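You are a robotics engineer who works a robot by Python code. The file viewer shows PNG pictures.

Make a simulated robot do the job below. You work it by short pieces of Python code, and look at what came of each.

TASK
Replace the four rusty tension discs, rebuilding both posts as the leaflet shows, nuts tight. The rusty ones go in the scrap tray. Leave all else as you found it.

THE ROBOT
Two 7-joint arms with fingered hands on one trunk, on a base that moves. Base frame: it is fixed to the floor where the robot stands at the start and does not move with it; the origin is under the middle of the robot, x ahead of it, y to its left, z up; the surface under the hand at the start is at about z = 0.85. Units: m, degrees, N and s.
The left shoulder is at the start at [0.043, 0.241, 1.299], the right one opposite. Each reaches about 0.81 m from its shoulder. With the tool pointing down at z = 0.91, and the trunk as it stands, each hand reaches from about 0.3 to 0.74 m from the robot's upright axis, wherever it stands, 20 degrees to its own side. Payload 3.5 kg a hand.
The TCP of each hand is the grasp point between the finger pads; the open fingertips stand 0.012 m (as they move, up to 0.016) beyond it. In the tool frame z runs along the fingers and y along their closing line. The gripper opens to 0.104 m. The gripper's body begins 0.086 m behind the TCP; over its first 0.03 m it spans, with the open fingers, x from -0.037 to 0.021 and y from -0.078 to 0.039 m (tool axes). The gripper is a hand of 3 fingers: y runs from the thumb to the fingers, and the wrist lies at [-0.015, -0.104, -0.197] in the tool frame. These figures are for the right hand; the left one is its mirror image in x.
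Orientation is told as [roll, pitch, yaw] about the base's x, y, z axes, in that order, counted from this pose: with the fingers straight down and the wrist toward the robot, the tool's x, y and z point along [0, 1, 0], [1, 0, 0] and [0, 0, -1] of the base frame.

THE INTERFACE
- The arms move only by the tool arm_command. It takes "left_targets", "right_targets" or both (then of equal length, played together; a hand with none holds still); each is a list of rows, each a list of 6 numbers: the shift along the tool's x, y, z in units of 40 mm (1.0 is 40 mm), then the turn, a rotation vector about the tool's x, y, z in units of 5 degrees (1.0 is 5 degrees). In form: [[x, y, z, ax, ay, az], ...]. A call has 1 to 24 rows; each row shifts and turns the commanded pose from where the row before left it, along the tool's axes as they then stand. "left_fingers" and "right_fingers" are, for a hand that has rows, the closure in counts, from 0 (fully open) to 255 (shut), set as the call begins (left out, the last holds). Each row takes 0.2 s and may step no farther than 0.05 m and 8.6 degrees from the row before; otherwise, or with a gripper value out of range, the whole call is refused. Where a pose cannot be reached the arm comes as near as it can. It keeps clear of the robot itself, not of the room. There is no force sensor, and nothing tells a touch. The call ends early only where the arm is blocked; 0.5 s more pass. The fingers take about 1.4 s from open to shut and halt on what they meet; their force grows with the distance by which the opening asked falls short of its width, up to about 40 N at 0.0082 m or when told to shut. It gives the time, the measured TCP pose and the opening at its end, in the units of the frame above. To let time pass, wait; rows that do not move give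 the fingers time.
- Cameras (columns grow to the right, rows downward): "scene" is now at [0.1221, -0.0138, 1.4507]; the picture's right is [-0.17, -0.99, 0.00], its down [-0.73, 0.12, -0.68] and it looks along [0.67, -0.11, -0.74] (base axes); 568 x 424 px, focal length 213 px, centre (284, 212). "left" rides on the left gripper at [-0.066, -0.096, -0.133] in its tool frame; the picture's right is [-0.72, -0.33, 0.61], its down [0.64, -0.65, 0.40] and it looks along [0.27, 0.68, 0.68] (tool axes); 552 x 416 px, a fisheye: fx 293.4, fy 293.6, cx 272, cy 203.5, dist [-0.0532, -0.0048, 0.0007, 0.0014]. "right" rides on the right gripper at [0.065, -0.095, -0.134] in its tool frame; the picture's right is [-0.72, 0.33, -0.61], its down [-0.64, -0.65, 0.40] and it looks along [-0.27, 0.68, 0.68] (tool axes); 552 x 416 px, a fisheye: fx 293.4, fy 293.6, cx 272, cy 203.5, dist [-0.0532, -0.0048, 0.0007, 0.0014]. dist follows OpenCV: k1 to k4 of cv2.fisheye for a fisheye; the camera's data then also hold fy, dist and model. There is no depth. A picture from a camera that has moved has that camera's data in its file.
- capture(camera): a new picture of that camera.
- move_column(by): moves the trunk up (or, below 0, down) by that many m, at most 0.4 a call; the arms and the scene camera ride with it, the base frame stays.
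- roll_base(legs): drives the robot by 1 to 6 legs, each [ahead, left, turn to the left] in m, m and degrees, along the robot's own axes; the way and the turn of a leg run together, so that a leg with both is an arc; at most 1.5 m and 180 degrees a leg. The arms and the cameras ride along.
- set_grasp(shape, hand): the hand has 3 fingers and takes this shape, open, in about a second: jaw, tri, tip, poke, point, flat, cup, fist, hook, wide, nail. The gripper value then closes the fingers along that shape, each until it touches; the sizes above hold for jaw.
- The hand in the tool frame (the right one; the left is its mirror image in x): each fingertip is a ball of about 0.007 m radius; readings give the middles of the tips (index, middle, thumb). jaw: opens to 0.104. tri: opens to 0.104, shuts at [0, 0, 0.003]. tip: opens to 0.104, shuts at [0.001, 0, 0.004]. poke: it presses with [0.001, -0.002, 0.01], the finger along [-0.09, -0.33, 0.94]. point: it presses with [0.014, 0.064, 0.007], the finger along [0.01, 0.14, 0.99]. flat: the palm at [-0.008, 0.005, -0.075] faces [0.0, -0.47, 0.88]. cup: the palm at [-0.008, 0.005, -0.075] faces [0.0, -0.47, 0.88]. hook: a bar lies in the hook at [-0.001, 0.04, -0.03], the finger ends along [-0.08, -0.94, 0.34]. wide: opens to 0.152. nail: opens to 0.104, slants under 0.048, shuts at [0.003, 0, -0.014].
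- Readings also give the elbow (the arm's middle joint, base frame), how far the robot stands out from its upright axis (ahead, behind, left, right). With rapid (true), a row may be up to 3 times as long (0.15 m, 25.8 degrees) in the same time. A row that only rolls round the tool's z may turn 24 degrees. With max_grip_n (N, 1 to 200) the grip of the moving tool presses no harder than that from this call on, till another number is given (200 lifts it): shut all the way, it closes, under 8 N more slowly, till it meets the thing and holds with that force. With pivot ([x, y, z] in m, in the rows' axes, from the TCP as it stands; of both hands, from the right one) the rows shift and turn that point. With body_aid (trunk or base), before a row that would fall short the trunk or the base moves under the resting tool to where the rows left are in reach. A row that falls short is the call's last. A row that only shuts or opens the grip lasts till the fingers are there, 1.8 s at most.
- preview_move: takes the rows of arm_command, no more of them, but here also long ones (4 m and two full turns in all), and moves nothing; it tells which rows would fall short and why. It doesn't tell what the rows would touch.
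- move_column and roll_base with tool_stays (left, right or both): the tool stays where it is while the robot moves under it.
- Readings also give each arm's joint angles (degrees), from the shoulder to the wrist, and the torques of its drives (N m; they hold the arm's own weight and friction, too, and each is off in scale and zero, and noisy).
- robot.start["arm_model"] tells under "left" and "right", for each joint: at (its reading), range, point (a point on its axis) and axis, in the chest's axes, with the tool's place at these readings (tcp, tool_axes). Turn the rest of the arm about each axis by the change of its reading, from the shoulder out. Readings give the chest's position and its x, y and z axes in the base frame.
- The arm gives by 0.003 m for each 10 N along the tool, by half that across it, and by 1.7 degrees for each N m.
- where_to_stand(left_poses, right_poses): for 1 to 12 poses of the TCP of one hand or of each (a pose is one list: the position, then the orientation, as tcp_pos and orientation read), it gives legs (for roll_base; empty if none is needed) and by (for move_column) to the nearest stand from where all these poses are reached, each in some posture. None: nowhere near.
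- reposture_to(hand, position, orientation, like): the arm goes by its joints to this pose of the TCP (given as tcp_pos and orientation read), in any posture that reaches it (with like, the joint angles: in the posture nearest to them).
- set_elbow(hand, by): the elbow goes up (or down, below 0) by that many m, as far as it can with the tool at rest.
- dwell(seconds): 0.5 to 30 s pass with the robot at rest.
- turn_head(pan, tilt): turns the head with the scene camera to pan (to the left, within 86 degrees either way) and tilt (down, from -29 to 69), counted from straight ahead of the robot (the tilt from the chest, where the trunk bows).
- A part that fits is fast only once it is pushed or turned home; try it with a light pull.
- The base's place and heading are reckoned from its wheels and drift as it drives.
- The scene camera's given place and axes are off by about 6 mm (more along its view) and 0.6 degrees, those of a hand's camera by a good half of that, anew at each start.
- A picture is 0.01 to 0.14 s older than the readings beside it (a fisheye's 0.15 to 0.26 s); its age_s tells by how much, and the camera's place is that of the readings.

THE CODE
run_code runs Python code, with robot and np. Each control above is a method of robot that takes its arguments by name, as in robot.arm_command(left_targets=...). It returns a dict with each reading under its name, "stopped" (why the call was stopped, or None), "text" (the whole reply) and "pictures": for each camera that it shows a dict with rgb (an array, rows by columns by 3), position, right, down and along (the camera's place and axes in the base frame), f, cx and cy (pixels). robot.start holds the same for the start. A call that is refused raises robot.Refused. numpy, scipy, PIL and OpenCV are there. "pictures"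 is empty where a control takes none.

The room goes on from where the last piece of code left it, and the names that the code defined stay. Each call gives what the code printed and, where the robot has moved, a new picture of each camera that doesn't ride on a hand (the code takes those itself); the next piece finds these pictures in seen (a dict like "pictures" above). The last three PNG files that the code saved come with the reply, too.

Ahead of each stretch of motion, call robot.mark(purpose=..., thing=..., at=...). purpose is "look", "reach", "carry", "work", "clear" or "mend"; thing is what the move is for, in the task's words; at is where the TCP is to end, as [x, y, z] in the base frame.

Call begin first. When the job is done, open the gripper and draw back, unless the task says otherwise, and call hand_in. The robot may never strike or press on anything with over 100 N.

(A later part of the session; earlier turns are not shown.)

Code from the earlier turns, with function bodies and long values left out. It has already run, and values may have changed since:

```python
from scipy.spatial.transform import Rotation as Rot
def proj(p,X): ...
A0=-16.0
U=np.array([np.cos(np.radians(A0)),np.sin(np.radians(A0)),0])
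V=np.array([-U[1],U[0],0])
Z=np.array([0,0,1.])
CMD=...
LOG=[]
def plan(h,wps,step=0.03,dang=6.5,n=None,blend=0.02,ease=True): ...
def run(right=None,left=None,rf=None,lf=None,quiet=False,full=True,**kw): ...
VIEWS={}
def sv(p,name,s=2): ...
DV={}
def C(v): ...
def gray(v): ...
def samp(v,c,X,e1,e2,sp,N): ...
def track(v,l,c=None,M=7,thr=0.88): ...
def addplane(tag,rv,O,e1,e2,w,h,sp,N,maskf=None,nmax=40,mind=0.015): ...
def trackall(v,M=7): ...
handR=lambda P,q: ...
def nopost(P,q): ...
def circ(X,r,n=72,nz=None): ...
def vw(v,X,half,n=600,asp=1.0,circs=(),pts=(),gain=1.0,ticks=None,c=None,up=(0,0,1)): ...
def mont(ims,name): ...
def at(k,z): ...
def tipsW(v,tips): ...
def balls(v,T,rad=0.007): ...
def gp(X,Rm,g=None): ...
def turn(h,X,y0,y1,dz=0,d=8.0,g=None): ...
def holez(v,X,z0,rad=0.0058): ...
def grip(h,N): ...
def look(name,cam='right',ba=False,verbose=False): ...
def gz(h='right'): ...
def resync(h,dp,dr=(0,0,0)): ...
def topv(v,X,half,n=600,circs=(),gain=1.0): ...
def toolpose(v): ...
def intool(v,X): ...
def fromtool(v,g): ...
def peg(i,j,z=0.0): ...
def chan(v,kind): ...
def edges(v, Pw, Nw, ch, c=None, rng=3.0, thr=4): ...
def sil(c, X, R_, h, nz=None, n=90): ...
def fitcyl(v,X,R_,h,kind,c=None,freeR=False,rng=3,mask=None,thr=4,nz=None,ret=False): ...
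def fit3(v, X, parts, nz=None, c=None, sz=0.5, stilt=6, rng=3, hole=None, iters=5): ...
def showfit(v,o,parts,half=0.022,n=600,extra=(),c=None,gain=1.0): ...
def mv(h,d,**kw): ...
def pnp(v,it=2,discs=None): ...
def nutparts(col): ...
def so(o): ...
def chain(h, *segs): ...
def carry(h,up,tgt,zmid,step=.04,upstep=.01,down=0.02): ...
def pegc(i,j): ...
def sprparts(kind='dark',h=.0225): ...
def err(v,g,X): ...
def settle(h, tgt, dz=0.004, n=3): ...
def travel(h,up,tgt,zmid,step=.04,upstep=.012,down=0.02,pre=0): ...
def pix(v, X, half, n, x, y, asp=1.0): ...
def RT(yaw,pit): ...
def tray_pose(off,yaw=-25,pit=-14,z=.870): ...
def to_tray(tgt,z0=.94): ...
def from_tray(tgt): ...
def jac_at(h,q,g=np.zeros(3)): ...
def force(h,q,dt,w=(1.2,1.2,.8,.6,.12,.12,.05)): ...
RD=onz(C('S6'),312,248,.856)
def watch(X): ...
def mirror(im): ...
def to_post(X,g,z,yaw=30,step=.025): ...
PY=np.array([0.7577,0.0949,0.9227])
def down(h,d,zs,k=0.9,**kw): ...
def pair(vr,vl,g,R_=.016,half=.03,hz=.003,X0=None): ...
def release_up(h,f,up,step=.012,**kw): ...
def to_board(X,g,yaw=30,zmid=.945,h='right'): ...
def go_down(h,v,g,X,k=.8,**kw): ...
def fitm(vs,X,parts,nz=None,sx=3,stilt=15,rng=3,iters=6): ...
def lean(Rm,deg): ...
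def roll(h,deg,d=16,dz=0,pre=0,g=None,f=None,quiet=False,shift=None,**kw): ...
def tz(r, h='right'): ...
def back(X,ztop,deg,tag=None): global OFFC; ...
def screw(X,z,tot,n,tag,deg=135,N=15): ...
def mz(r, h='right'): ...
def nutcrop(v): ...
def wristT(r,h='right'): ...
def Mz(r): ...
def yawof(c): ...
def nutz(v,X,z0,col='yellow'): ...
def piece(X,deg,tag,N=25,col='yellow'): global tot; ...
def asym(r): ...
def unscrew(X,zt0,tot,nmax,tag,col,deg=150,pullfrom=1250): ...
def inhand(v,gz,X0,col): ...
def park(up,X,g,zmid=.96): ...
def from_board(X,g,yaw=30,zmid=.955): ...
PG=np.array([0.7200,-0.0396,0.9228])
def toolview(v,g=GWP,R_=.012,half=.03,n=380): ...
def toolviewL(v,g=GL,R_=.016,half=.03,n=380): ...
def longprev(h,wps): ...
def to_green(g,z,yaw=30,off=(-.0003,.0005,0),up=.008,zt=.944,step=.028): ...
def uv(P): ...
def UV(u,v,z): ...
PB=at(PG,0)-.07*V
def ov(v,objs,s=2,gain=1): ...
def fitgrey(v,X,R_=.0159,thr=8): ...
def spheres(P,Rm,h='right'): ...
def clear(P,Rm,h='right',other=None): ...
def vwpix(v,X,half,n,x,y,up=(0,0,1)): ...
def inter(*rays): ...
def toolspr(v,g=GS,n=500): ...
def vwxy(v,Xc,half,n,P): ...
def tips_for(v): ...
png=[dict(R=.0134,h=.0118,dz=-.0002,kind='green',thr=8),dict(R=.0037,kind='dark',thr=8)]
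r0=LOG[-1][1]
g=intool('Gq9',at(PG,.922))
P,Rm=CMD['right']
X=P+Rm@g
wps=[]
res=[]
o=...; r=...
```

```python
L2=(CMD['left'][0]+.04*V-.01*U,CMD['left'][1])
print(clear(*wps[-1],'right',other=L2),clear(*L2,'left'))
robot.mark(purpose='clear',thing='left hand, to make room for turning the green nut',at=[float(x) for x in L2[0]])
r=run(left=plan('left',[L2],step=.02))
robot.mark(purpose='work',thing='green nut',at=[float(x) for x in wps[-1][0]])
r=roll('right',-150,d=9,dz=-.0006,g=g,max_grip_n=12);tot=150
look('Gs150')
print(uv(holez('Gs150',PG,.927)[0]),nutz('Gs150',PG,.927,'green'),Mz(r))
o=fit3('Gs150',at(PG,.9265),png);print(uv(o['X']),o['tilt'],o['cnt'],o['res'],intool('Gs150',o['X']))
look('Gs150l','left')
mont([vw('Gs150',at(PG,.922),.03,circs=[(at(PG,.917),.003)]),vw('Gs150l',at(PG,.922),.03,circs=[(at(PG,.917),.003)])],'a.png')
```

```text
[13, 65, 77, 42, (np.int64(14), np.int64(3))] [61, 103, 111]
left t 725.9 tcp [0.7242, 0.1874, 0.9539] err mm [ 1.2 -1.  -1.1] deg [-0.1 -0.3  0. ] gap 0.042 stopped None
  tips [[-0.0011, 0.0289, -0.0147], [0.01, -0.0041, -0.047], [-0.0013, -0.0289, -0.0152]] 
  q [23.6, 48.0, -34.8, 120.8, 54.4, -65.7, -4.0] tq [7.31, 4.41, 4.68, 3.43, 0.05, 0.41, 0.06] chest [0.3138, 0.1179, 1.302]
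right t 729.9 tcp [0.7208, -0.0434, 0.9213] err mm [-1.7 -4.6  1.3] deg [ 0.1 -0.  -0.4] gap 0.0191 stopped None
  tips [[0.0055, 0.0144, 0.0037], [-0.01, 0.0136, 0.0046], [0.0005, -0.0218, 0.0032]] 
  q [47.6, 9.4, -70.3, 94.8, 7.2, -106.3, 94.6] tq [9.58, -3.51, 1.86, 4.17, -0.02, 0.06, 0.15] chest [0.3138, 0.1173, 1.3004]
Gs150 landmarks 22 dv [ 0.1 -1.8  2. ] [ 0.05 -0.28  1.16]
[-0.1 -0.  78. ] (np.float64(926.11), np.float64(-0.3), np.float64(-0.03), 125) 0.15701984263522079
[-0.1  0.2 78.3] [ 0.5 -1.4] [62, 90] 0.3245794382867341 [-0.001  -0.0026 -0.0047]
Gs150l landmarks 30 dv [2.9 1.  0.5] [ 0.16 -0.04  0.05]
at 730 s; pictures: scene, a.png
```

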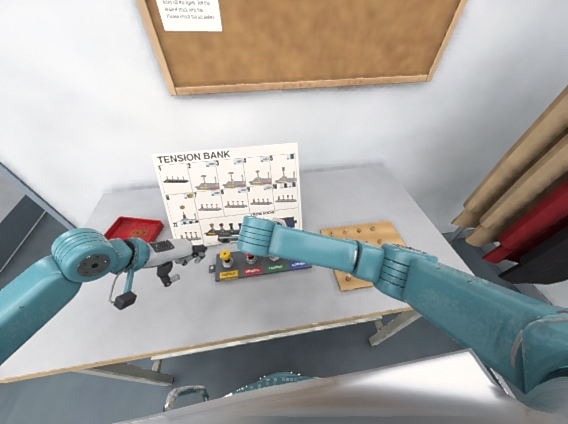

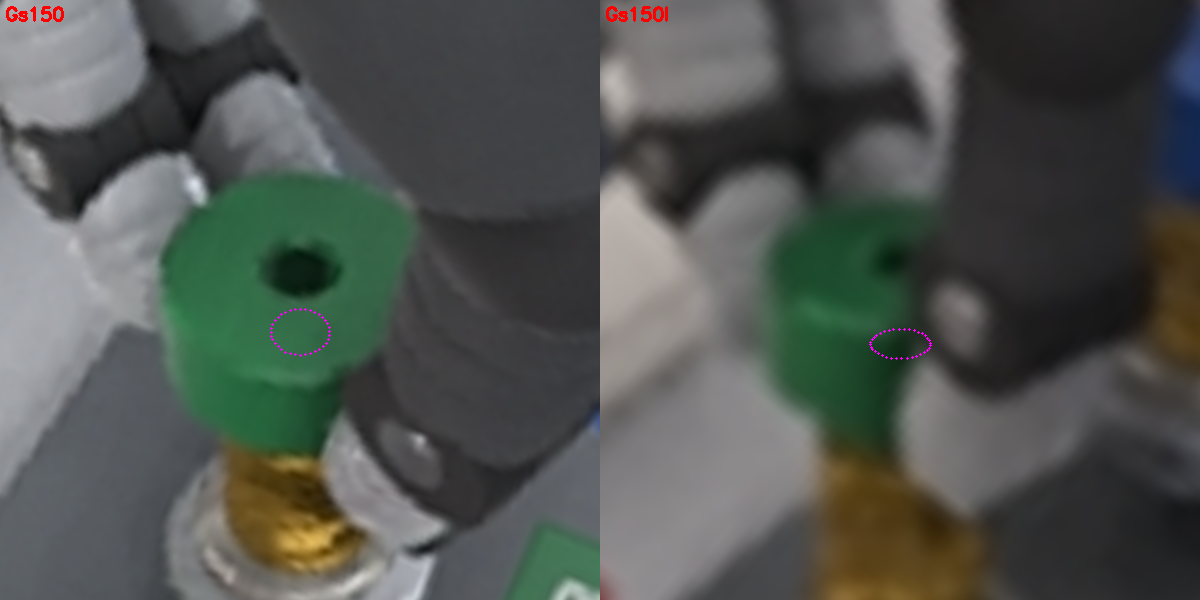

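```python
OFFC=DV['Gs150'][:3]*np.array([.5,.7,.5])
robot.mark(purpose='work',thing='green nut',at=[float(x) for x in at(PG,.921)])
tot,z,v=screw(PG,.9265,tot,2,'Gs',deg=150)
print(tot,z,nutz(v,PG,z,'green'),Mz(LOG[-1][1]),OFFC)
look(v+'l','left')
mont([vw('Gs150o',at(PG,.922),.03,n=400),vw('Gs300o',at(PG,.922),.03,n=400),vw(v,at(PG,.922),.03,n=400),vw(v+'l',at(PG,.922),.03,n=400)],'a.png')
```

```text
300 before [ 0.7199 -0.0396  0.9262] after [ 0.72   -0.0396  0.9261] dv open [ 0.6 -2.2  2.1] dv [-0.3 -1.1  2.3] 2.3 [-0.35, 0.32, 0.16] [[0.0067, 0.0166, 0.0038], [-0.0121, 0.0171, 0.0036], [0.0, -0.0185, 0.0018]]
450 before [ 0.7196 -0.0395  0.9258] after [ 0.7199 -0.0396  0.9256] dv open [ 0.3 -1.2  2.8] dv [ 0.4 -1.2  2.3] 1.1 [-0.2, -0.4, 0.06] [[0.0057, 0.0161, 0.0042], [-0.0109, 0.0162, 0.0042], [-0.0004, -0.0175, 0.0029]]
450 0.9255840334816068 (np.float64(925.25), np.float64(-0.38), np.float64(0.02), 118) 0.11895386862416577 [ 0.0003 -0.0014  0.0022]
Gs450l landmarks 31 dv [2.7 1.4 0.4] [ 0.17 -0.03  0.07]
at 747 s; pictures: scene, a.png
```

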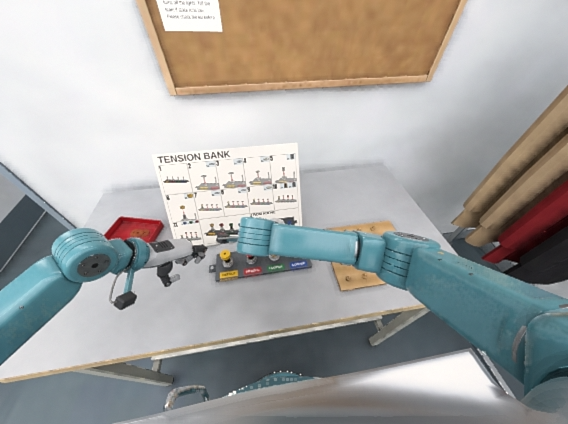

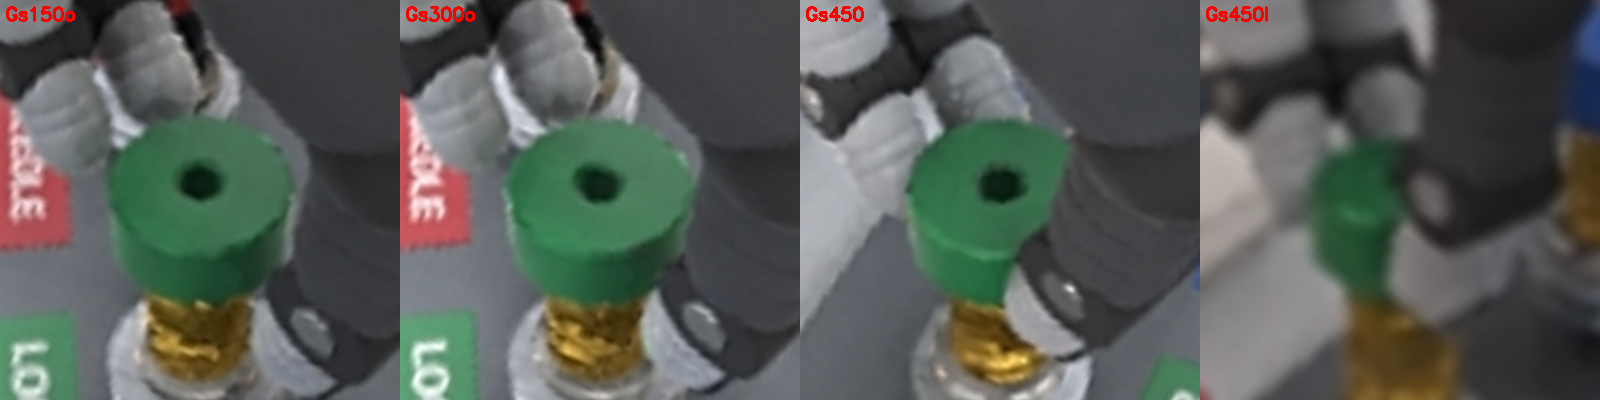

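```python
for i in range(5):
    tot,z,v=screw(PG,z,tot,1,'Gs',deg=150)
    m=Mz(LOG[-1][1]);print('   nutz',nutz(v,PG,z,'green')[0],'Mz %.2f'%m)
    if LOG[-1][1]['stopped'] or m>.3: break
mont([vw(v,at(PG,.922),.03,n=500)],'a.png')
```

```text
600 before [ 0.7199 -0.0395  0.9255] after [ 0.7199 -0.0396  0.9251] dv open [-0.2 -0.6  2.7] dv [ 0.5 -1.3  3.1] 0.0 [0.03, -0.31, 0.05] [[0.0058, 0.0162, 0.0037], [-0.011, 0.0163, 0.0041], [-0.0004, -0.0193, 0.003]]
   nutz 924.88 Mz 0.11
750 before [ 0.7199 -0.0396  0.9249] after [ 0.7199 -0.0396  0.9248] dv open [ 0.1 -1.3  2.6] dv [ 0.1 -0.5  3.3] 2.0 [-0.6, -1.02, 0.05] [[0.006, 0.0171, 0.0044], [-0.0112, 0.0164, 0.0035], [-0.0012, -0.0182, 0.0022]]
   nutz 924.43 Mz 0.16
900 before [ 0.7197 -0.0395  0.9246] after [ 0.7198 -0.0396  0.9245] dv open [-0.  -1.2  3.7] dv [ 0.1 -0.3  4.1] 0.3 [-0.05, -0.32, -0.02] [[0.0062, 0.0171, 0.0038], [-0.011, 0.0169, 0.0041], [-0.0003, -0.0182, 0.0031]]
   nutz 923.96 Mz 0.02
1050 before [ 0.7198 -0.0395  0.9241] after [ 0.72   -0.0396  0.9241] dv open [-0.1 -1.2  4.8] dv [-0.  -0.5  4.2] 0.5 [-0.43, 0.19, 0.12] [[0.0057, 0.0163, 0.0048], [-0.0126, 0.0171, 0.0033], [-0.0008, -0.0194, 0.003]]
   nutz 923.62 Mz 0.05
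1200 before [ 0.7199 -0.0395  0.9236] after [ 0.7198 -0.0396  0.9236] dv open [ 0.5 -1.8  4.9] dv [ 0.1 -0.1  5.1] 2.9 [-0.53, 0.04, 0.24] [[0.0063, 0.0161, 0.004], [-0.0115, 0.0166, 0.0041], [-0.0006, -0.0178, 0.0028]]
   nutz 923.13 Mz 0.20
at 790 s; pictures: scene, a.png
```

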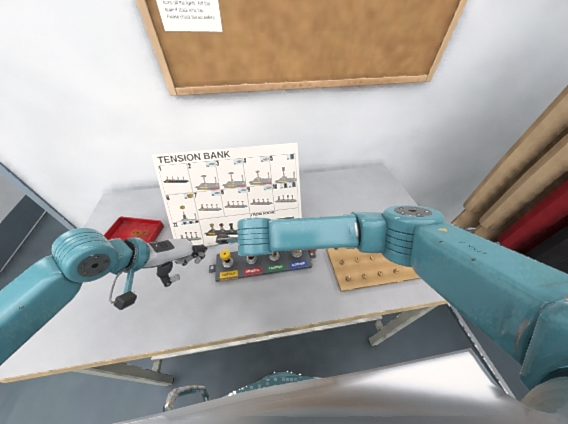

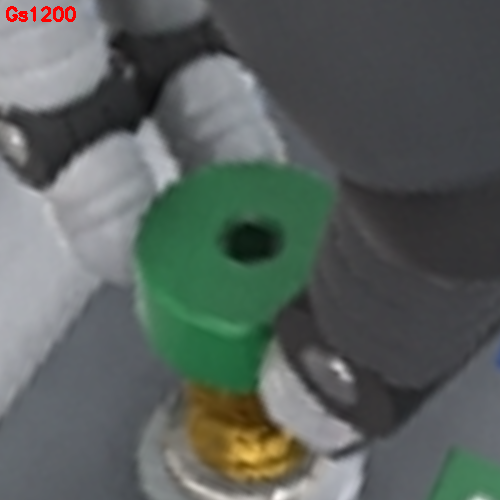

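```python
print(LOG[-1][1]['right_joint angles'],LOG[-1][1].get('right_elbow'))
tot,z,v=screw(PG,z,tot,1,'Gs',deg=150)
m=Mz(LOG[-1][1]);print('   nutz',nutz(v,PG,z,'green')[0],'Mz %.2f'%m,LOG[-1][1]['right_joint angles'])
# reference: initial tight views
print([k for k in VIEWS if k.lower().startswith('g')][:30])
```

```text
[62.6, 11.7, -88.4, 94.9, 24.8, -102.1, 110.3] [0.5093, -0.2244, 1.1454]
1350 before [ 0.7198 -0.0395  0.9235] after [ 0.7199 -0.0396  0.9233] dv open [-0.2 -1.5  4.8] dv [ 0.  -1.   5.2] 0.5 [0.01, -0.48, 0.09] [[0.0056, 0.016, 0.0038], [-0.0113, 0.0175, 0.0031], [0.0004, -0.018, 0.0015]]
   nutz 922.69 Mz 0.18 [63.1, 12.1, -89.0, 95.1, 25.6, -101.5, 110.9]
['G0', 'G1', 'G2', 'G3', 'Gn1', 'Gn2', 'Gs1', 'Gs2', 'Gs3', 'Gs4', 'Gs5', 'Gs6', 'Gw1', 'Gw1b', 'Gw1l', 'Gw2', 'Gw2l', 'Gw3', 'Gw3l', 'Gw4', 'Gw4l', 'Gw5', 'Gw5l', 'Gw6', 'Gw6l', 'Gw7', 'Gw7l', 'Gw8', 'Gw9', 'Gd1']
at 799 s; pictures: scene
```

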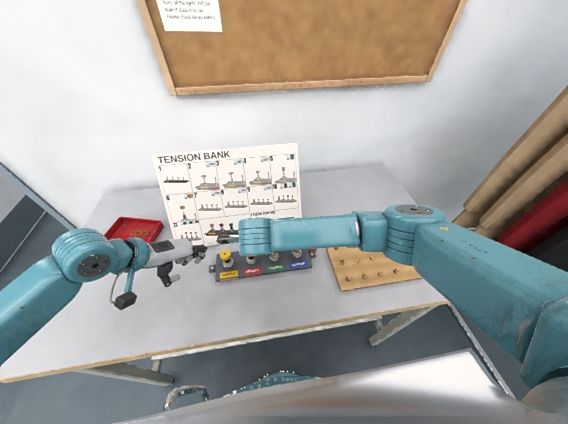

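```python
r,v0=back(PG,z,150,f'Gs{tot}');print('open dv',(DV[v0][:3]*1e3).round(1),'Mz open %.2f'%Mz(r),nutz(v0,PG,.9225,'green'),uv(holez(v0,PG,.923)[0]),r['right_joint torques'])
r=grip('right',18);print('Mz grip %.2f'%Mz(r),r['right_fingertips'])
v,m=piece(PG,90,'Gs',N=18,col='green')
print(np.degrees(DV[v][5]))
mont([vw(v0,at(PG,.922),.03,n=500),vw(v,at(PG,.922),.03,n=500)],'a.png')
```

```text
open dv [ 0.1 -1.6  5.1] Mz open -0.03 (np.float64(922.43), np.float64(-0.22), np.float64(-0.03), 164) [-0.1  0.  74.5] [13.72, -0.22, 3.61, 0.8, 0.65, -0.24, 0.06]
Mz grip 0.05 [[0.0069, 0.0158, 0.0049], [-0.0119, 0.0161, 0.0033], [0.0012, -0.0193, 0.003]]
1440 49 z 922.34 Mz 0.14 [[0.0059, 0.0156, 0.0032], [-0.011, 0.0157, 0.0037], [-0.0016, -0.019, 0.0037]] None
0.9683208586415559
at 807 s; pictures: scene, a.png
```

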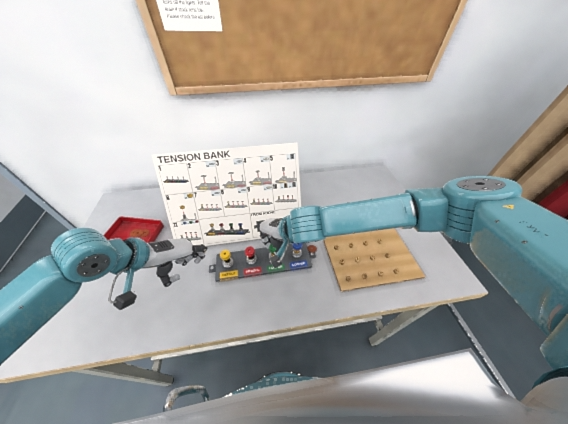

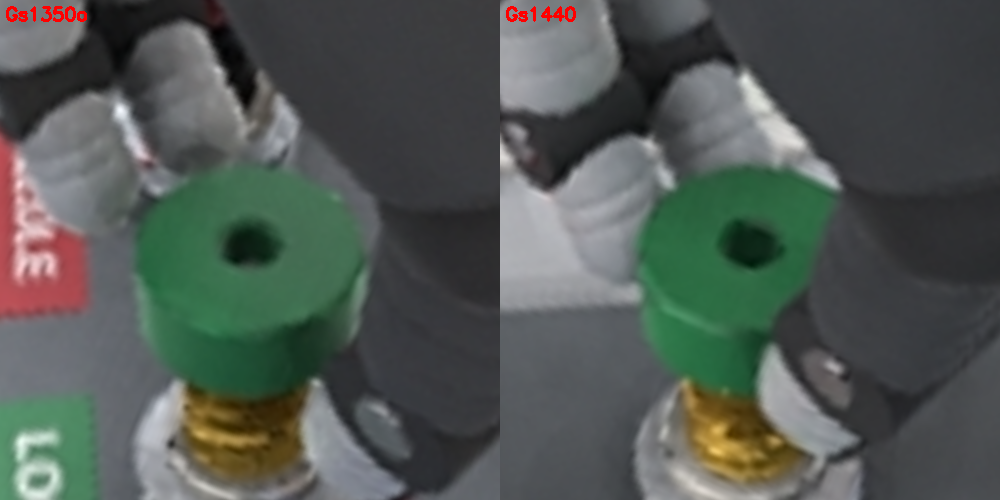

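```python
for i in range(2):
    v,m=piece(PG,30,'Gs',N=18,col='green');print(np.degrees(DV[v][5]).round(1),(DV[v][:3]*1e3).round(1))
    tips=LOG[-1][1]['right_fingertips']
    if m>.28 or abs(tips[2][0])>.003: break
mont([vw(v,at(PG,.922),.03,n=500)],'a.png')
```

```text
1470 40 z 922.28 Mz 0.21 [[0.0059, 0.0156, 0.0032], [-0.011, 0.0157, 0.0037], [-0.0001, -0.0189, 0.0031]] None
1.0 [ 0.4 -0.5  5.9]
1500 26 z 922.22 Mz 0.24 [[0.0062, 0.0162, 0.0045], [-0.0117, 0.0175, 0.0039], [0.0002, -0.018, 0.0023]] None
2.3 [ 0.8 -0.6  5.8]
at 809 s; pictures: scene, a.png
```

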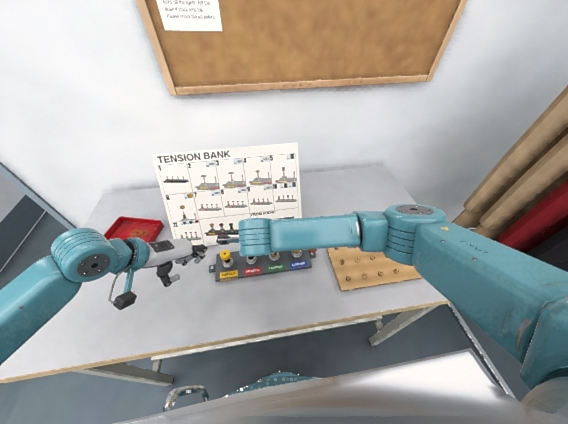

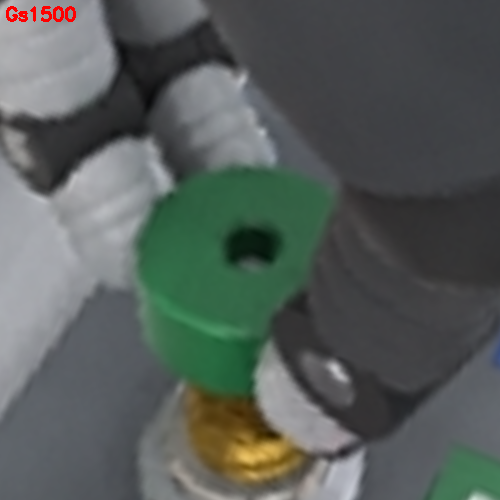

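```python
r,v0=back(PG,.9228,120,f'Gs{tot}');print('open dv',(DV[v0][:3]*1e3).round(1),'Mz open %.2f'%Mz(r),nutz(v0,PG,.9225,'green'),uv(holez(v0,PG,.923)[0]))
r=grip('right',18);print('Mz grip %.2f'%Mz(r),r['right_fingertips'])
for i in range(3):
    v,m=piece(PG,30,'Gs',N=18,col='green');print(np.degrees(DV[v][5]).round(1),(DV[v][:3]*1e3).round(1))
    tips=LOG[-1][1]['right_fingertips']
    if m>.3 or abs(tips[2][0])>.003: break
mont([vw(v0,at(PG,.922),.03,n=500),vw(v,at(PG,.922),.03,n=500)],'a.png')
```

```text
open dv [-1.  -1.5  4. ] Mz open 0.07 (np.float64(921.91), np.float64(-0.4), np.float64(-0.33), 176) [-0.2  0.2 73.8]
Mz grip -0.03 [[0.0063, 0.0163, 0.0035], [-0.0113, 0.0167, 0.0032], [0.0013, -0.0196, 0.0021]]
1530 35 z 922.0 Mz 0.25 [[0.0077, 0.0138, 0.0031], [-0.0102, 0.0167, 0.0048], [-0.002, -0.0194, 0.0013]] None
0.9 [-1.1 -0.8  3.9]
1560 48 z 922.25 Mz 0.38 [[0.0072, 0.0152, 0.0043], [-0.0109, 0.017, 0.0042], [-0.002, -0.0194, 0.0013]] None
2.9 [-0.8 -0.6  4.6]
at 817 s; pictures: scene, a.png
```

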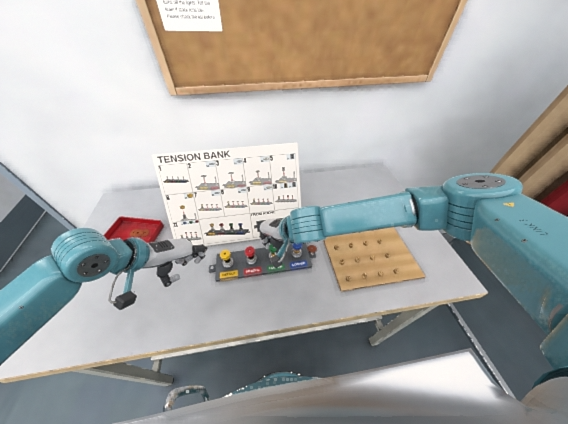

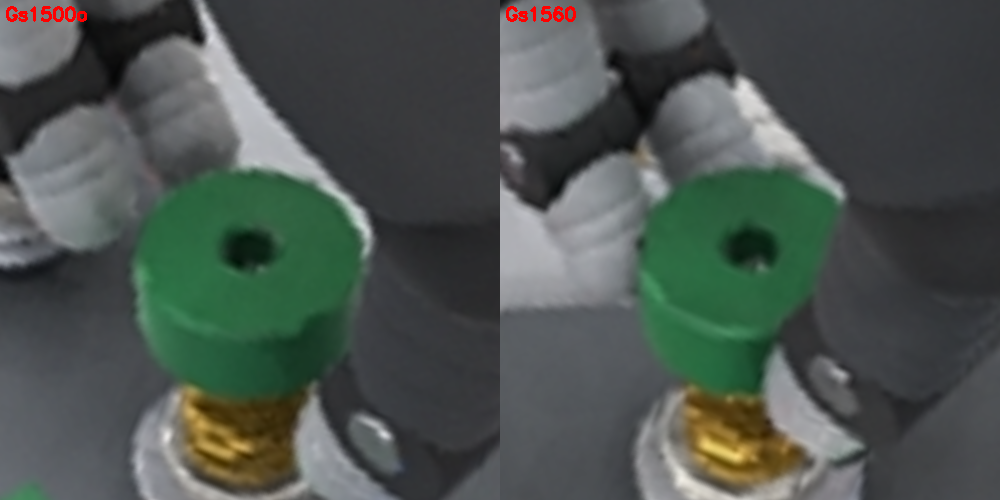

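```python
v,m=piece(PG,25,'Gs',N=20,col='green');print(np.degrees(DV[v][5]).round(1),(DV[v][:3]*1e3).round(1),LOG[-1][1]['right_joint torques'])
print(uv(holez(v,PG,.923)[0]))
mont([vw('Gs1560',at(PG,.922),.03,n=500),vw(v,at(PG,.922),.03,n=500)],'a.png')
# the record of the yellow nut's last turns
for c,r in LOG[136:152]:
    if 'right_fingertips' in r: print(round(Mz(r),2),r['right_fingertips'],r.get('right_opening'))
```

```text
1585 8 z 921.0 Mz 0.25 [[0.0056, 0.0085, 0.0031], [-0.0119, 0.0162, 0.0055], [0.0102, -0.0012, -0.0017]] None
0.8 [3.8 5.  5.1] [10.59, 5.91, 1.58, 0.55, 0.26, -3.13, -0.34]
code18:8: RuntimeWarning: invalid value encountered in scalar divide
  w=proj(c,P+[np.sum(gx*wt)/wt.sum(),np.sum(gy*wt)/wt.sum(),0])
[nan nan nan]
0.12 [[0.0069, 0.0152, 0.0038], [-0.0105, 0.0166, 0.0036], [0.001, -0.0187, 0.0014]] None
0.14 [[0.0065, 0.0174, 0.0042], [-0.0116, 0.0183, 0.0037], [0.0006, -0.0171, 0.0022]] None
0.1 [[0.0058, 0.016, 0.0038], [-0.0116, 0.0163, 0.0037], [0.0006, -0.0171, 0.0022]] None
0.11 [[0.0057, 0.0264, 0.004], [-0.0115, 0.0256, 0.0038], [0.0, -0.0269, 0.0031]] None
0.04 [[0.0072, 0.0146, 0.0044], [-0.0113, 0.0166, 0.0035], [0.0016, -0.0169, 0.002]] None
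0.05 [[0.0046, 0.0144, 0.0042], [-0.0119, 0.016, 0.0044], [0.0016, -0.0169, 0.002]] None
0.13 [[0.0071, 0.0139, 0.0046], [-0.0104, 0.016, 0.0046], [-0.0007, -0.0182, 0.0016]] None
0.22 [[0.007, 0.0142, 0.0044], [-0.0119, 0.0161, 0.0017], [-0.0007, -0.0182, 0.0016]] None
0.06 [[0.0053, 0.0259, 0.0044], [-0.0107, 0.0262, 0.0043], [-0.0004, -0.0274, 0.0033]] None
0.16 [[0.0085, 0.0139, 0.0024], [-0.011, 0.0182, 0.003], [0.0008, -0.0163, 0.0025]] None
0.18 [[0.0087, 0.0118, 0.0026], [-0.0114, 0.0182, 0.0031], [-0.001, -0.016, 0.0017]] None
0.24 [[0.0152, 0.0062, 0.0003], [-0.0107, 0.0174, 0.004], [0.0096, -0.0016, -0.0014]] None
0.33 [[0.0049, 0.0077, 0.0026], [-0.0096, 0.0161, 0.0053], [0.0078, 0.0034, -0.0034]] None
0.05 [[0.0062, 0.0073, 0.0027], [-0.011, 0.0085, 0.0028], [0.0018, -0.0033, 0.0008]] None
-0.02 [[0.0069, 0.0257, 0.0034], [-0.0108, 0.0257, 0.0038], [0.0001, -0.0273, 0.0027]] None
0.05 [[0.0073, 0.0156, 0.0044], [-0.0109, 0.0165, 0.0041], [-0.0005, -0.0203, 0.0027]] None
at 818 s; pictures: scene, a.png
```

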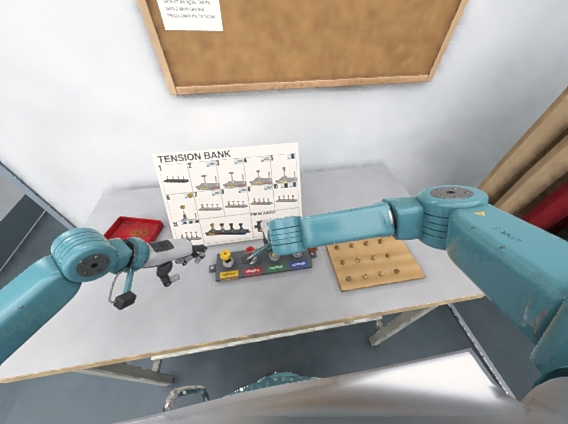

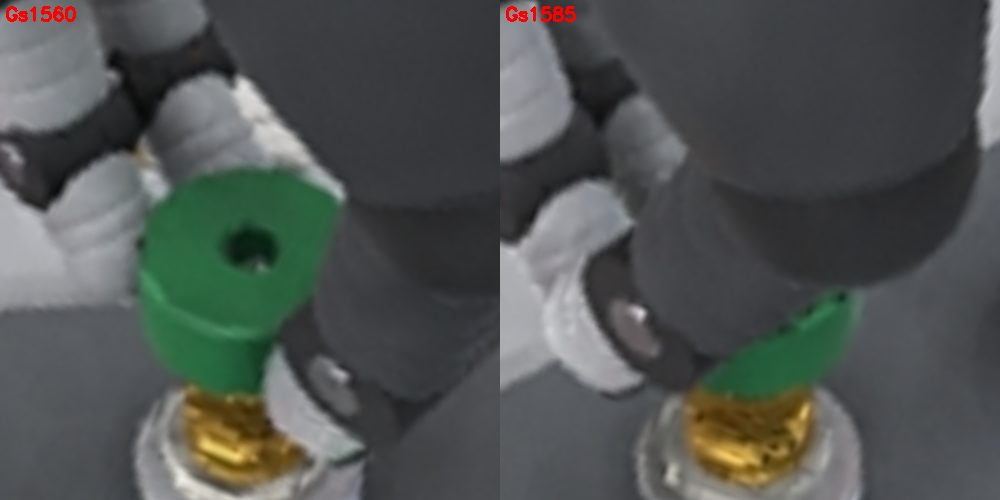

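```python
for i in range(146,158):
    c,r=LOG[i]
    if 'right_fingertips' in r:
        P,Rm=c['right'];print(i,round(Mz(r),2),(Rm.T@(at(PY,.9165)-P)*1e3).round(1),round(np.degrees(np.arctan2(Rm[1,1],Rm[0,1]))-A0),r['right_fingertips'],r['right_joint torques'])
P,Rm=CMD['right'];print('nut in cmd',(Rm.T@(at(PG,.9165)-P)*1e3).round(1),round(np.degrees(np.arctan2(Rm[1,1],Rm[0,1]))-A0))
print('nut in tool',(intool('Gs1585',at(PG,.9165))*1e3).round(1),OFFC)
r=LOG[-1][1];print(r['right_tcp_pos'],P)
F,res=force('right',r['right_joint angles'],np.array(r['right_joint torques'])-np.array(LOG[-2][1]['right_joint torques']));print(F,res)
look('Gs1585l','left')
mont([vw('Gs1585',at(PG,.922),.05,n=600),vw('Gs1585l',at(PG,.922),.05,n=600)],'a.png')
```

```text
146 0.18 [-3.5  0.3  0.4] 40 [[0.0087, 0.0118, 0.0026], [-0.0114, 0.0182, 0.0031], [-0.001, -0.016, 0.0017]] [14.46, 0.23, 5.2, -0.44, -1.1, -0.16, 0.06]
147 0.24 [-3.6  0.9  0.4] 10 [[0.0152, 0.0062, 0.0003], [-0.0107, 0.0174, 0.004], [0.0096, -0.0016, -0.0014]] [11.28, 2.26, 2.29, -0.04, -0.16, -2.35, -0.2]
148 0.33 [-3.3  1.5  0.3] -20 [[0.0049, 0.0077, 0.0026], [-0.0096, 0.0161, 0.0053], [0.0078, 0.0034, -0.0034]] [6.64, -0.73, 0.56, 1.77, 1.77, -3.99, -0.49]
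149 0.05 [-2.7  0.9 22.1] -20 [[0.0062, 0.0073, 0.0027], [-0.011, 0.0085, 0.0028], [0.0018, -0.0033, 0.0008]] [11.74, -3.51, 2.81, 1.94, -0.35, -0.31, 0.03]
150 -0.02 [-2.   0.7  5. ] 70 [[0.0069, 0.0257, 0.0034], [-0.0108, 0.0257, 0.0038], [0.0001, -0.0273, 0.0027]] [12.89, -1.29, 3.92, 1.0, 0.12, 0.51, 0.04]
151 0.05 [-2.   0.7  5. ] 70 [[0.0073, 0.0156, 0.0044], [-0.0109, 0.0165, 0.0041], [-0.0005, -0.0203, 0.0027]] [12.93, -0.02, 3.92, 1.35, 0.13, 0.25, 0.08]
152 0.35 [-2.   0.7  5. ] 40 [[0.0059, 0.0139, 0.0047], [-0.0104, 0.018, 0.004], [-0.005, -0.0186, 0.002]] [13.26, 0.84, 4.27, 0.75, -0.62, -0.71, 0.14]
153 -0.0 [-2.   0.7  5. ] 50 [[0.0056, 0.0257, 0.004], [-0.0105, 0.026, 0.0039], [-0.0003, -0.0275, 0.0037]] [13.22, -0.91, 4.01, 1.84, -0.03, 0.25, 0.03]
154 0.08 [-2.   0.7  5. ] 50 [[0.0064, 0.0164, 0.0044], [-0.0112, 0.0173, 0.004], [0.0002, -0.018, 0.0031]] [13.08, -1.06, 4.24, 1.45, -0.04, 0.13, 0.08]
155 0.36 [-2.   0.7  4.9] 30 [[0.0068, 0.0153, 0.0031], [-0.0101, 0.0172, 0.0038], [-0.004, -0.0183, 0.0018]] [14.02, -0.01, 5.04, 1.51, -0.93, -0.34, 0.23]
156 -0.0 [-1.5  0.5 28.9] 31 [[0.0063, 0.027, 0.0047], [-0.0113, 0.0274, 0.0047], [-0.0006, -0.0263, 0.0033]] [12.3, -2.03, 4.09, 1.76, -0.2, 0.16, 0.02]
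157 0.03 [118.7 -70.4  23. ] -30 [[0.0063, 0.027, 0.0047], [-0.0113, 0.0274, 0.0047], [-0.0006, -0.0263, 0.0033]] [11.59, -0.8, 3.44, 2.27, -0.45, -0.19, 0.05]
nut in cmd [-3.5  1.1 -0.2] 5
nut in tool [-9.2 -1.9  4.9] [-0.0005 -0.0015  0.0044]
[0.7233, -0.0319, 0.9219] [ 0.7196 -0.0359  0.9163]
[-12.3473  -9.3748  -2.5592] [-1.2798 -1.2675 -1.2573  0.7015 -0.1371  0.0139 -0.0645]
Gs1585l landmarks 32 dv [4.1 2.8 0.2] [0.08 0.05 0.05]
at 818 s; pictures: a.png
```

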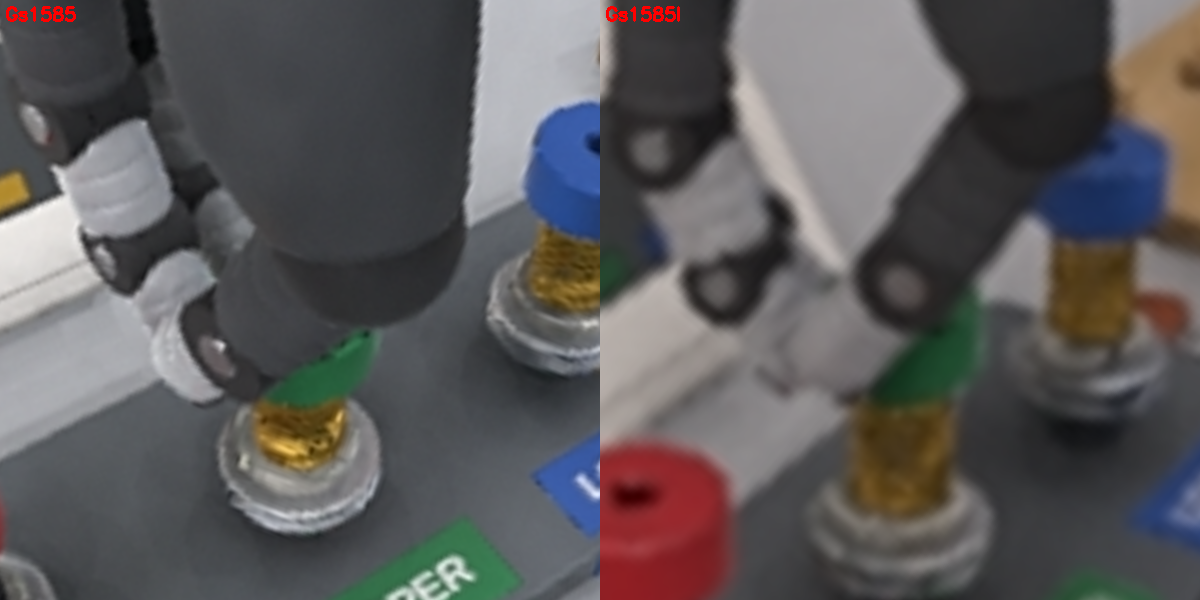

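```python
robot.mark(purpose='mend',thing='green nut',at=[float(x) for x in CMD['right'][0]+.022*Z+OFFC])
P,Rm=CMD['right']
sh=Rm[:,0]*.006
r=run(right=[(P+sh*.7+.002*Z,Rm),(P+sh+.008*Z,Rm),(P+sh+.016*Z,Rm),(P+sh*.6+.021*Z,Rm),(P+sh*.3+.022*Z,Rm)],max_grip_n=8)
look('Gt1');look('Gt1l','left')
print(nutz('Gt1',PG,.9225,'green'))
mont([vw('Gt1',at(PG,.922),.04,n=600),vw('Gt1l',at(PG,.922),.04,n=600)],'a.png')
print(list(VIEWS)[:140])
```

```text
right t 819.9 tcp [0.7185, -0.0367, 0.9437] err mm [-1.5 -2.5  5.4] deg [ 0.1 -0.2  0.3] gap 0.0 stopped None
  tips [[0.0059, 0.0074, 0.0033], [-0.0104, 0.0051, 0.0043], [0.0002, -0.0084, 0.0024]] 
  q [72.2, 23.8, -96.7, 107.8, 28.8, -78.6, 88.5] tq [11.79, -0.28, 3.84, 1.65, -0.36, -0.03, 0.02] chest [0.3131, 0.117, 1.2983]
Gt1 landmarks 43 dv [-1.1 -1.4  4.4] [ 0.12 -0.27  0.34]
Gt1l landmarks 31 dv [2.8 1.3 0.4] [ 0.14 -0.01  0.05]
(np.float64(921.68), np.float64(-0.69), np.float64(0.06), 95)
['R1', 'L1', 'S1', 'R2', 'L2', 'S2', 'R3', 'L3', 'R4', 'L4', 'R5', 'L5', 'R6', 'L6', 'R7', 'R8', 'L8', 'R9', 'Ry525', 'Ry660', 'Ry795', 'Ry930', 'Ry1065', 'Ry1200', 'Ry1335', 'Ry1470', 'S3', 'Rn1', 'Ln1', 'Rn2', 'Rn3', 'Rs1', 'Ls1', 'Rs2', 'Ls2', 'Rs3', 'Ls3', 'Rs4', 'Rs5', 'Rs6', 'Rw1', 'Lw1', 'Rw2', 'Lw2', 'Rw3', 'Lw3', 'Rw4', 'Ld1', 'S4', 'Ld2', 'Ld3', 'Ld3b', 'Lt1', 'S5', 'Lm1', 'Lm2', 'Lm3', 'Lm4', 'Lm5', 'Lm6', 'Lt2', 'Lt3', 'Ld4', 'Ld5', 'Rd0', 'Ld6', 'Rd0b', 'Ld7', 'Rd0c', 'Lt4', 'Rd1', 'S6', 'Rd2', 'Lw5', 'Rd3', 'Rd4', 'Rd5', 'Ld8', 'Rd6', 'Ld9', 'Rd7', 'Ld10', 'Rd8', 'Ld11', 'Re1', 'Re2', 'Re3', 'Re4', 'Re5', 'Le5', 'Re6', 'Re7', 'Le7', 'Re8', 'Le8', 'Rw6', 'Lw6', 'Rw7', 'Lw7', 'Rw8', 'Rw9', 'Lw9', 'Rw10', 'Lw10', 'Rw11', 'Lw11', 'Rw12', 'Lw12', 'Rw13', 'Lw13', 'Rw14', 'Lw14', 'Rw15', 'Rw16', 'Lw16', 'Rs7', 'Rs8', 'Rs9', 'Rs10',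 'Ls10', 'Rs11', 'Rs12', 'Ls12', 'Rn4', 'Ln4', 'Rn5', 'Rn6', 'Ln6', 'Rn7', 'Rn8', 'Ln8', 'Ty135o', 'Ty270', 'Ty270o', 'Ty405', 'Ty405o', 'Ty540', 'Ty540o', 'Ty675', 'Ty675o']
at 820 s; pictures: scene, a.png
```

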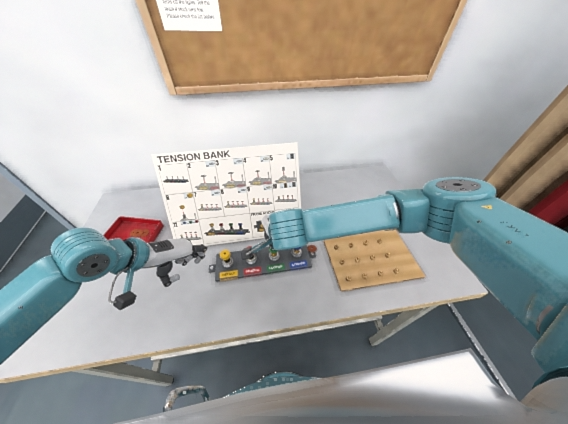

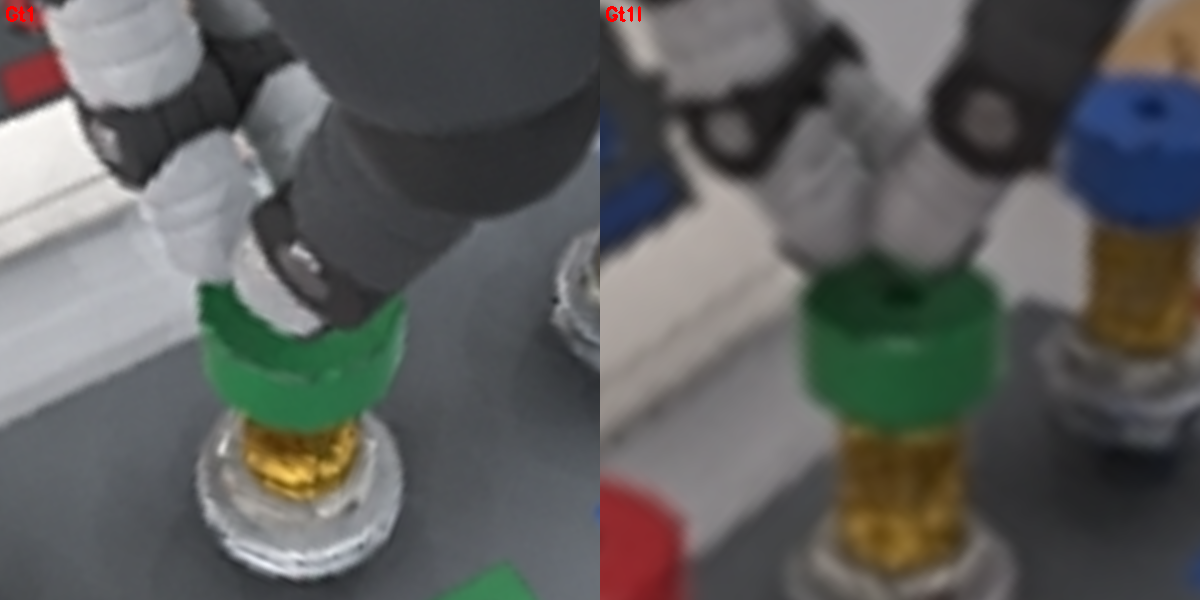

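```python
names=list(VIEWS);print(names[140:200])
def yawof(v):
    Rm=VIEWS[v]['cmd'][1];return round(np.degrees(np.arctan2(Rm[1,1],Rm[0,1]))-A0)
for v in names:
    if VIEWS[v].get('cam')=='right' and VIEWS[v].get('cmd') is not None:
        P=VIEWS[v]['cmd'][0]
        if np.linalg.norm(P[:2]-PG[:2])<.012 and P[2]<.96 and (names.index(v)<names.index('Gn1') or names.index(v)>names.index('Gq9')):
            try:
                z=nutz(v,PG,.9225,'green');z=nutz(v,PG,z[0]*1e-3,'green');print(v,yawof(v),round(P[2],4),[float(x) for x in z])
            except Exception as e: print(v,e)
```

```text
['Ty810', 'Ty810o', 'Ty945', 'Ty945o', 'Ty1080', 'Ty1080o', 'Ty1215', 'Ty1215o', 'Ty1350', 'Ty1350o', 'Tg', 'Ty1395', 'Ty1440', 'Ty1485', 'Ty1485o', 'Ty1530', 'Ty1575', 'Ty1620', 'Ty1620o', 'Ty1650', 'Ty1680', 'Ty1710', 'Lx1', 'Tz0', 'Lx2', 'Ty1740', 'Tz1', 'Ty1760', 'G0', 'LG0', 'G1', 'G2', 'G3', 'Ug150o', 'Ug300', 'Ug300o', 'Ug450', 'Ug450o', 'Ug600', 'Ug600o', 'Ug750', 'Ug750o', 'Ug900', 'Ug900o', 'Ug1050', 'Ug1050o', 'Ug1200', 'Ug1200o', 'Ug1350', 'Ug1350o', 'Ug1500', 'Ug1500o', 'Ug1650', 'Gn1', 'Gn2', 'Gs1', 'LGs1', 'Gs2', 'Gs3', 'LGs3']
G0 -30 0.9395 [922.35, -0.1, 0.27, 153.0]
G1 -30 0.9205 [922.55, -0.16, 0.17, 167.0]
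G2 -30 0.9205 [922.47, -0.25, 0.06, 139.0]
G3 0 0.9206 [922.55, -0.53, -0.02, 131.0]
Ug150o -30 0.9217 [923.01, -0.27, 0.02, 176.0]
Ug300 120 0.9221 [922.94, -0.18, 0.22, 106.0]
Ug300o -30 0.922 [923.37, -0.18, 0.23, 171.0]
Ug450 120 0.9224 [923.5, -0.31, 0.09, 121.0]
Ug450o -30 0.9224 [923.82, -0.34, -0.18, 173.0]
Ug600 120 0.9228 [923.88, -0.29, 0.2, 108.0]
Ug600o -30 0.9225 [924.23, -0.19, 0.12, 167.0]
Ug750 120 0.9229 [924.51, -0.39, 0.07, 116.0]
Ug750o -30 0.924 [924.85, -0.34, 0.17, 162.0]
Ug900 120 0.9245 [925.03, -0.4, 0.03, 125.0]
Ug900o -30 0.9255 [925.2, -0.25, 0.05, 168.0]
Ug1050 120 0.926 [925.38, -0.39, 0.12, 118.0]
Ug1050o -30 0.9265 [925.68, -0.41, -0.06, 168.0]
Ug1200 120 0.9269 [925.66, -0.31, 0.15, 117.0]
Ug1200o -30 0.9272 [926.15, -0.37, -0.11, 175.0]
Ug1350 120 0.9292 [926.34, -0.41, 0.12, 124.0]
Ug1350o -30 0.928 [926.44, -0.34, 0.09, 167.0]
Ug1500 120 0.93 [926.48, -0.42, 0.38, 120.0]
Ug1500o -30 0.9285 [926.96, -0.23, 0.06, 171.0]
Ug1650 120 0.9305 [929.66, -0.3, 0.9, 108.0]
Gs150 -30 0.92 [926.11, -0.3, -0.03, 125.0]
Gs150o 120 0.924 [926.08, -0.35, -0.04, 166.0]
Gs300 -30 0.9236 [925.63, -0.28, 0.16, 120.0]
Gs300o 120 0.9231 [925.4, -0.34, -0.07, 165.0]
Gs450 -30 0.9227 [925.25, -0.38, 0.02, 118.0]
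Gs450o 120 0.9219 [925.08, -0.36, -0.01, 154.0]
Gs600 -30 0.9215 [924.88, -0.36, -0.04, 118.0]
Gs600o 120 0.9212 [924.74, -0.35, -0.06, 165.0]
Gs750 -30 0.9208 [924.43, -0.36, 0.06, 116.0]
Gs750o 120 0.9208 [924.24, -0.15, 0.14, 160.0]
Gs900 -30 0.9204 [923.96, -0.27, 0.1, 115.0]
Gs900o 120 0.9198 [923.79, -0.21, -0.0, 155.0]
Gs1050 -30 0.9194 [923.62, -0.41, -0.09, 118.0]
Gs1050o 120 0.9186 [923.34, -0.28, 0.02, 160.0]
Gs1200 -30 0.9182 [923.13, -0.31, 0.11, 116.0]
Gs1200o 120 0.9177 [922.95, -0.24, 0.05, 157.0]
Gs1350 -30 0.9173 [922.69, -0.25, 0.07, 119.0]
Gs1350o 120 0.9172 [922.43, -0.22, -0.03, 164.0]
Gs1440 30 0.9171 [922.34, -0.34, 0.16, 116.0]
Gs1470 0 0.917 [922.28, -0.36, 0.14, 116.0]
Gs1500 -30 0.917 [922.22, -0.23, 0.23, 114.0]
Gs1500o 90 0.9165 [921.91, -0.4, -0.33, 176.0]
Gs1530 60 0.9164 [922.0, -0.44, -0.0, 126.0]
Gs1560 30 0.9164 [922.25, -0.6, -0.12, 122.0]
Gs1585 5 0.9163 [921.0, -1.17, -0.02, 58.0]
Gt1 5 0.9383 [921.68, -0.69, 0.06, 95.0]
at 820 s; pictures: none, as the robot has not moved
```

```python
for v in names[:names.index('G0')]:
    if VIEWS[v].get('cam')=='right' and VIEWS[v].get('cmd') is not None:
        P=VIEWS[v]['cmd'][0]
        if np.linalg.norm(P[:2]-PY[:2])<.02 and P[2]<.97 and (names.index(v)<names.index('Rn1') or names.index(v)>names.index('Ty1080')):
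            try:
                z=nutz(v,PY,.9225,'yellow');z=nutz(v,PY,z[0]*1e-3,'yellow');print(v,yawof(v),round(P[2],4),[float(x) for x in z])
            except Exception as e: print(v,e)
# side view: all four nuts from the left camera
for v in ['Gt1l']:
    for X,col in ((PG,'green'),(PB,'blue'),(PG+.07*V,'red')):
        try: print(v,col,nutz(v,X,.9225,col))
        except Exception as e: print(col,e)
```

```text
R3 -20 0.945 [922.13, 0.5, 0.07, 175.0]
R4 -20 0.9205 [921.86, 0.44, 0.18, 120.0]
R5 100 0.9209 [922.14, 0.29, 0.36, 116.0]
R6 -20 0.9209 [922.29, 0.4, 0.03, 173.0]
R7 115 0.9215 [922.84, -0.28, -0.47, 129.0]
R8 -20 0.9215 [922.57, 0.25, -0.09, 173.0]
R9 115 0.924 [923.03, -0.15, -0.26, 137.0]
Ry525 115 0.9239 [922.77, 0.17, -0.29, 127.0]
Ry660 115 0.9242 [924.22, -0.39, -0.49, 126.0]
Ry795 115 0.9246 [923.54, 0.06, -0.11, 130.0]
Ry930 115 0.925 [923.88, 0.19, -0.23, 124.0]
Ry1065 115 0.9254 [924.23, 0.26, -0.1, 122.0]
Ry1200 115 0.9257 [924.58, 0.18, -0.1, 127.0]
Ry1335 115 0.9261 [924.8, 0.21, -0.12, 131.0]
Ry1470 115 0.9265 [926.83, 0.33, 0.5, 125.0]
Ty1080o 115 0.9205 [922.98, 0.01, 0.44, 150.0]
Ty1215 -20 0.9201 [922.96, 0.54, 0.31, 111.0]
Ty1215o 115 0.9198 [922.45, 0.04, 0.46, 152.0]
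Ty1350 -20 0.9194 [922.49, 0.47, 0.13, 114.0]
Ty1350o 115 0.919 [922.67, -0.28, 0.26, 176.0]
Tg 115 0.919 [919.66, 0.04, -1.08, 123.0]
Ty1395 70 0.9188 [922.4, -0.23, -0.34, 118.0]
Ty1440 25 0.9187 [922.37, 0.22, 0.11, 112.0]
Ty1485 -20 0.9186 [922.23, 0.36, 0.01, 113.0]
Ty1485o 115 0.9181 [922.18, -0.2, 0.21, 176.0]
Ty1530 70 0.918 [921.8, 0.19, 0.17, 109.0]
Ty1575 25 0.9179 [922.12, 0.32, 0.25, 112.0]
Ty1620 -20 0.9178 [921.8, 0.39, 0.2, 109.0]
Ty1620o 70 0.917 [921.08, 0.11, 0.12, 153.0]
Ty1650 40 0.9169 [921.34, 0.44, 0.72, 103.0]
Ty1680 10 0.9169 [921.97, 0.4, -0.58, 72.0]
Ty1710 -20 0.9168 [912.29, -0.25, 0.65, 16.0]
Tz0 70 0.9215 [921.28, 0.01, 0.16, 176.0]
Ty1740 40 0.9215 [921.49, 0.32, 0.34, 124.0]
Tz1 50 0.9215 [922.11, 0.31, 0.1, 120.0]
Ty1760 30 0.9214 [921.8, 0.32, 0.19, 128.0]
Gt1l green (np.float64(921.61), np.float64(-1.33), np.float64(0.05), 169)
blue input and output rank must be > 0
red input and output rank must be > 0
at 820 s; pictures: none, as the robot has not moved
```

```python
resync('right',OFFC);print(OFFC);OFFC=np.zeros(3)
cand=[]
for v in names:
    if VIEWS[v].get('cam') in('right','left') and names.index(v)>names.index('Lm6'):
        try:
            c=C(v);w=proj(c,RD)
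            if (RD-c['position'])@c['along']>0 and 20<w[0]<530 and 20<w[1]<400: cand.append((round(float(np.linalg.norm(RD-c['position'])),3),v,uv(c['position']).round().tolist()))
        except Exception as e: pass
cand.sort();print(cand[:40])
sv(VIEWS['Gt1'],'b.png',2)
```

```text
[-0.0005 -0.0015  0.0044]
[(0.141, 'Gh4', [-25.0, -134.0, 141.0]), (0.143, 'Gh3', [-25.0, -134.0, 143.0]), (0.148, 'Gh2', [-27.0, -135.0, 148.0]), (0.15, 'Gh6', [-26.0, -134.0, 150.0]), (0.196, 'Gf1', [-104.0, -196.0, 145.0]), (0.199, 'Gf2', [-104.0, -195.0, 149.0]), (0.199, 'Ug750', [-14.0, -115.0, 204.0]), (0.199, 'Ug900', [-11.0, -115.0, 204.0]), (0.2, 'Gq9', [-13.0, -110.0, 205.0]), (0.2, 'Gs1200o', [-13.0, -114.0, 205.0]), (0.2, 'Gs1350o', [-12.0, -114.0, 205.0]), (0.2, 'Ug450', [-11.0, -114.0, 205.0]), (0.2, 'Ug600', [-17.0, -115.0, 204.0]), (0.201, 'Gs1050o', [-10.0, -114.0, 206.0]), (0.201, 'Gs600o', [-10.0, -114.0, 207.0]), (0.201, 'Ug1050', [-11.0, -115.0, 206.0]), (0.201, 'Ug300', [-15.0, -114.0, 205.0]), (0.202, 'Gs450o', [-12.0, -113.0, 207.0]), (0.202, 'Gs750o', [-11.0, -114.0, 207.0]), (0.202, 'Gs900o', [-11.0, -114.0, 207.0]), (0.202, 'Ug1200', [-12.0, -114.0, 207.0]), (0.203, 'Gd1', [-102.0, -193.0, 157.0]), (0.203, 'Gd2', [-102.0, -194.0, 157.0]), (0.203, 'Gd4', [-103.0, -194.0, 157.0]), (0.203, 'Gd6', [-102.0, -194.0, 157.0]), (0.203, 'Gd7', [-102.0, -194.0, 157.0]), (0.203, 'Ge1', [-102.0, -194.0, 157.0]), (0.203, 'Ge7', [-103.0, -193.0, 157.0]), (0.203, 'Ug1350', [-17.0, -114.0, 207.0]), (0.203, 'Ug1500', [-11.0, -114.0, 208.0]), (0.204, 'Gd3', [-103.0, -194.0, 157.0]), (0.204, 'Gd5', [-103.0, -194.0, 157.0]), (0.204, 'Gd8', [-103.0, -194.0, 157.0]), (0.204, 'Gd9', [-103.0, -194.0, 157.0]), (0.204, 'Ge2', [-103.0, -194.0, 157.0]), (0.204, 'Ge3', [-103.0, -194.0, 157.0]),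 (0.204, 'Ge4', [-103.0, -194.0, 157.0]), (0.204, 'Ge5', [-103.0, -194.0, 157.0]), (0.204, 'Gf0', [-103.0, -194.0, 157.0]), (0.204, 'Gq8', [-13.0, -111.0, 208.0])]
at 820 s; pictures: b.png
```

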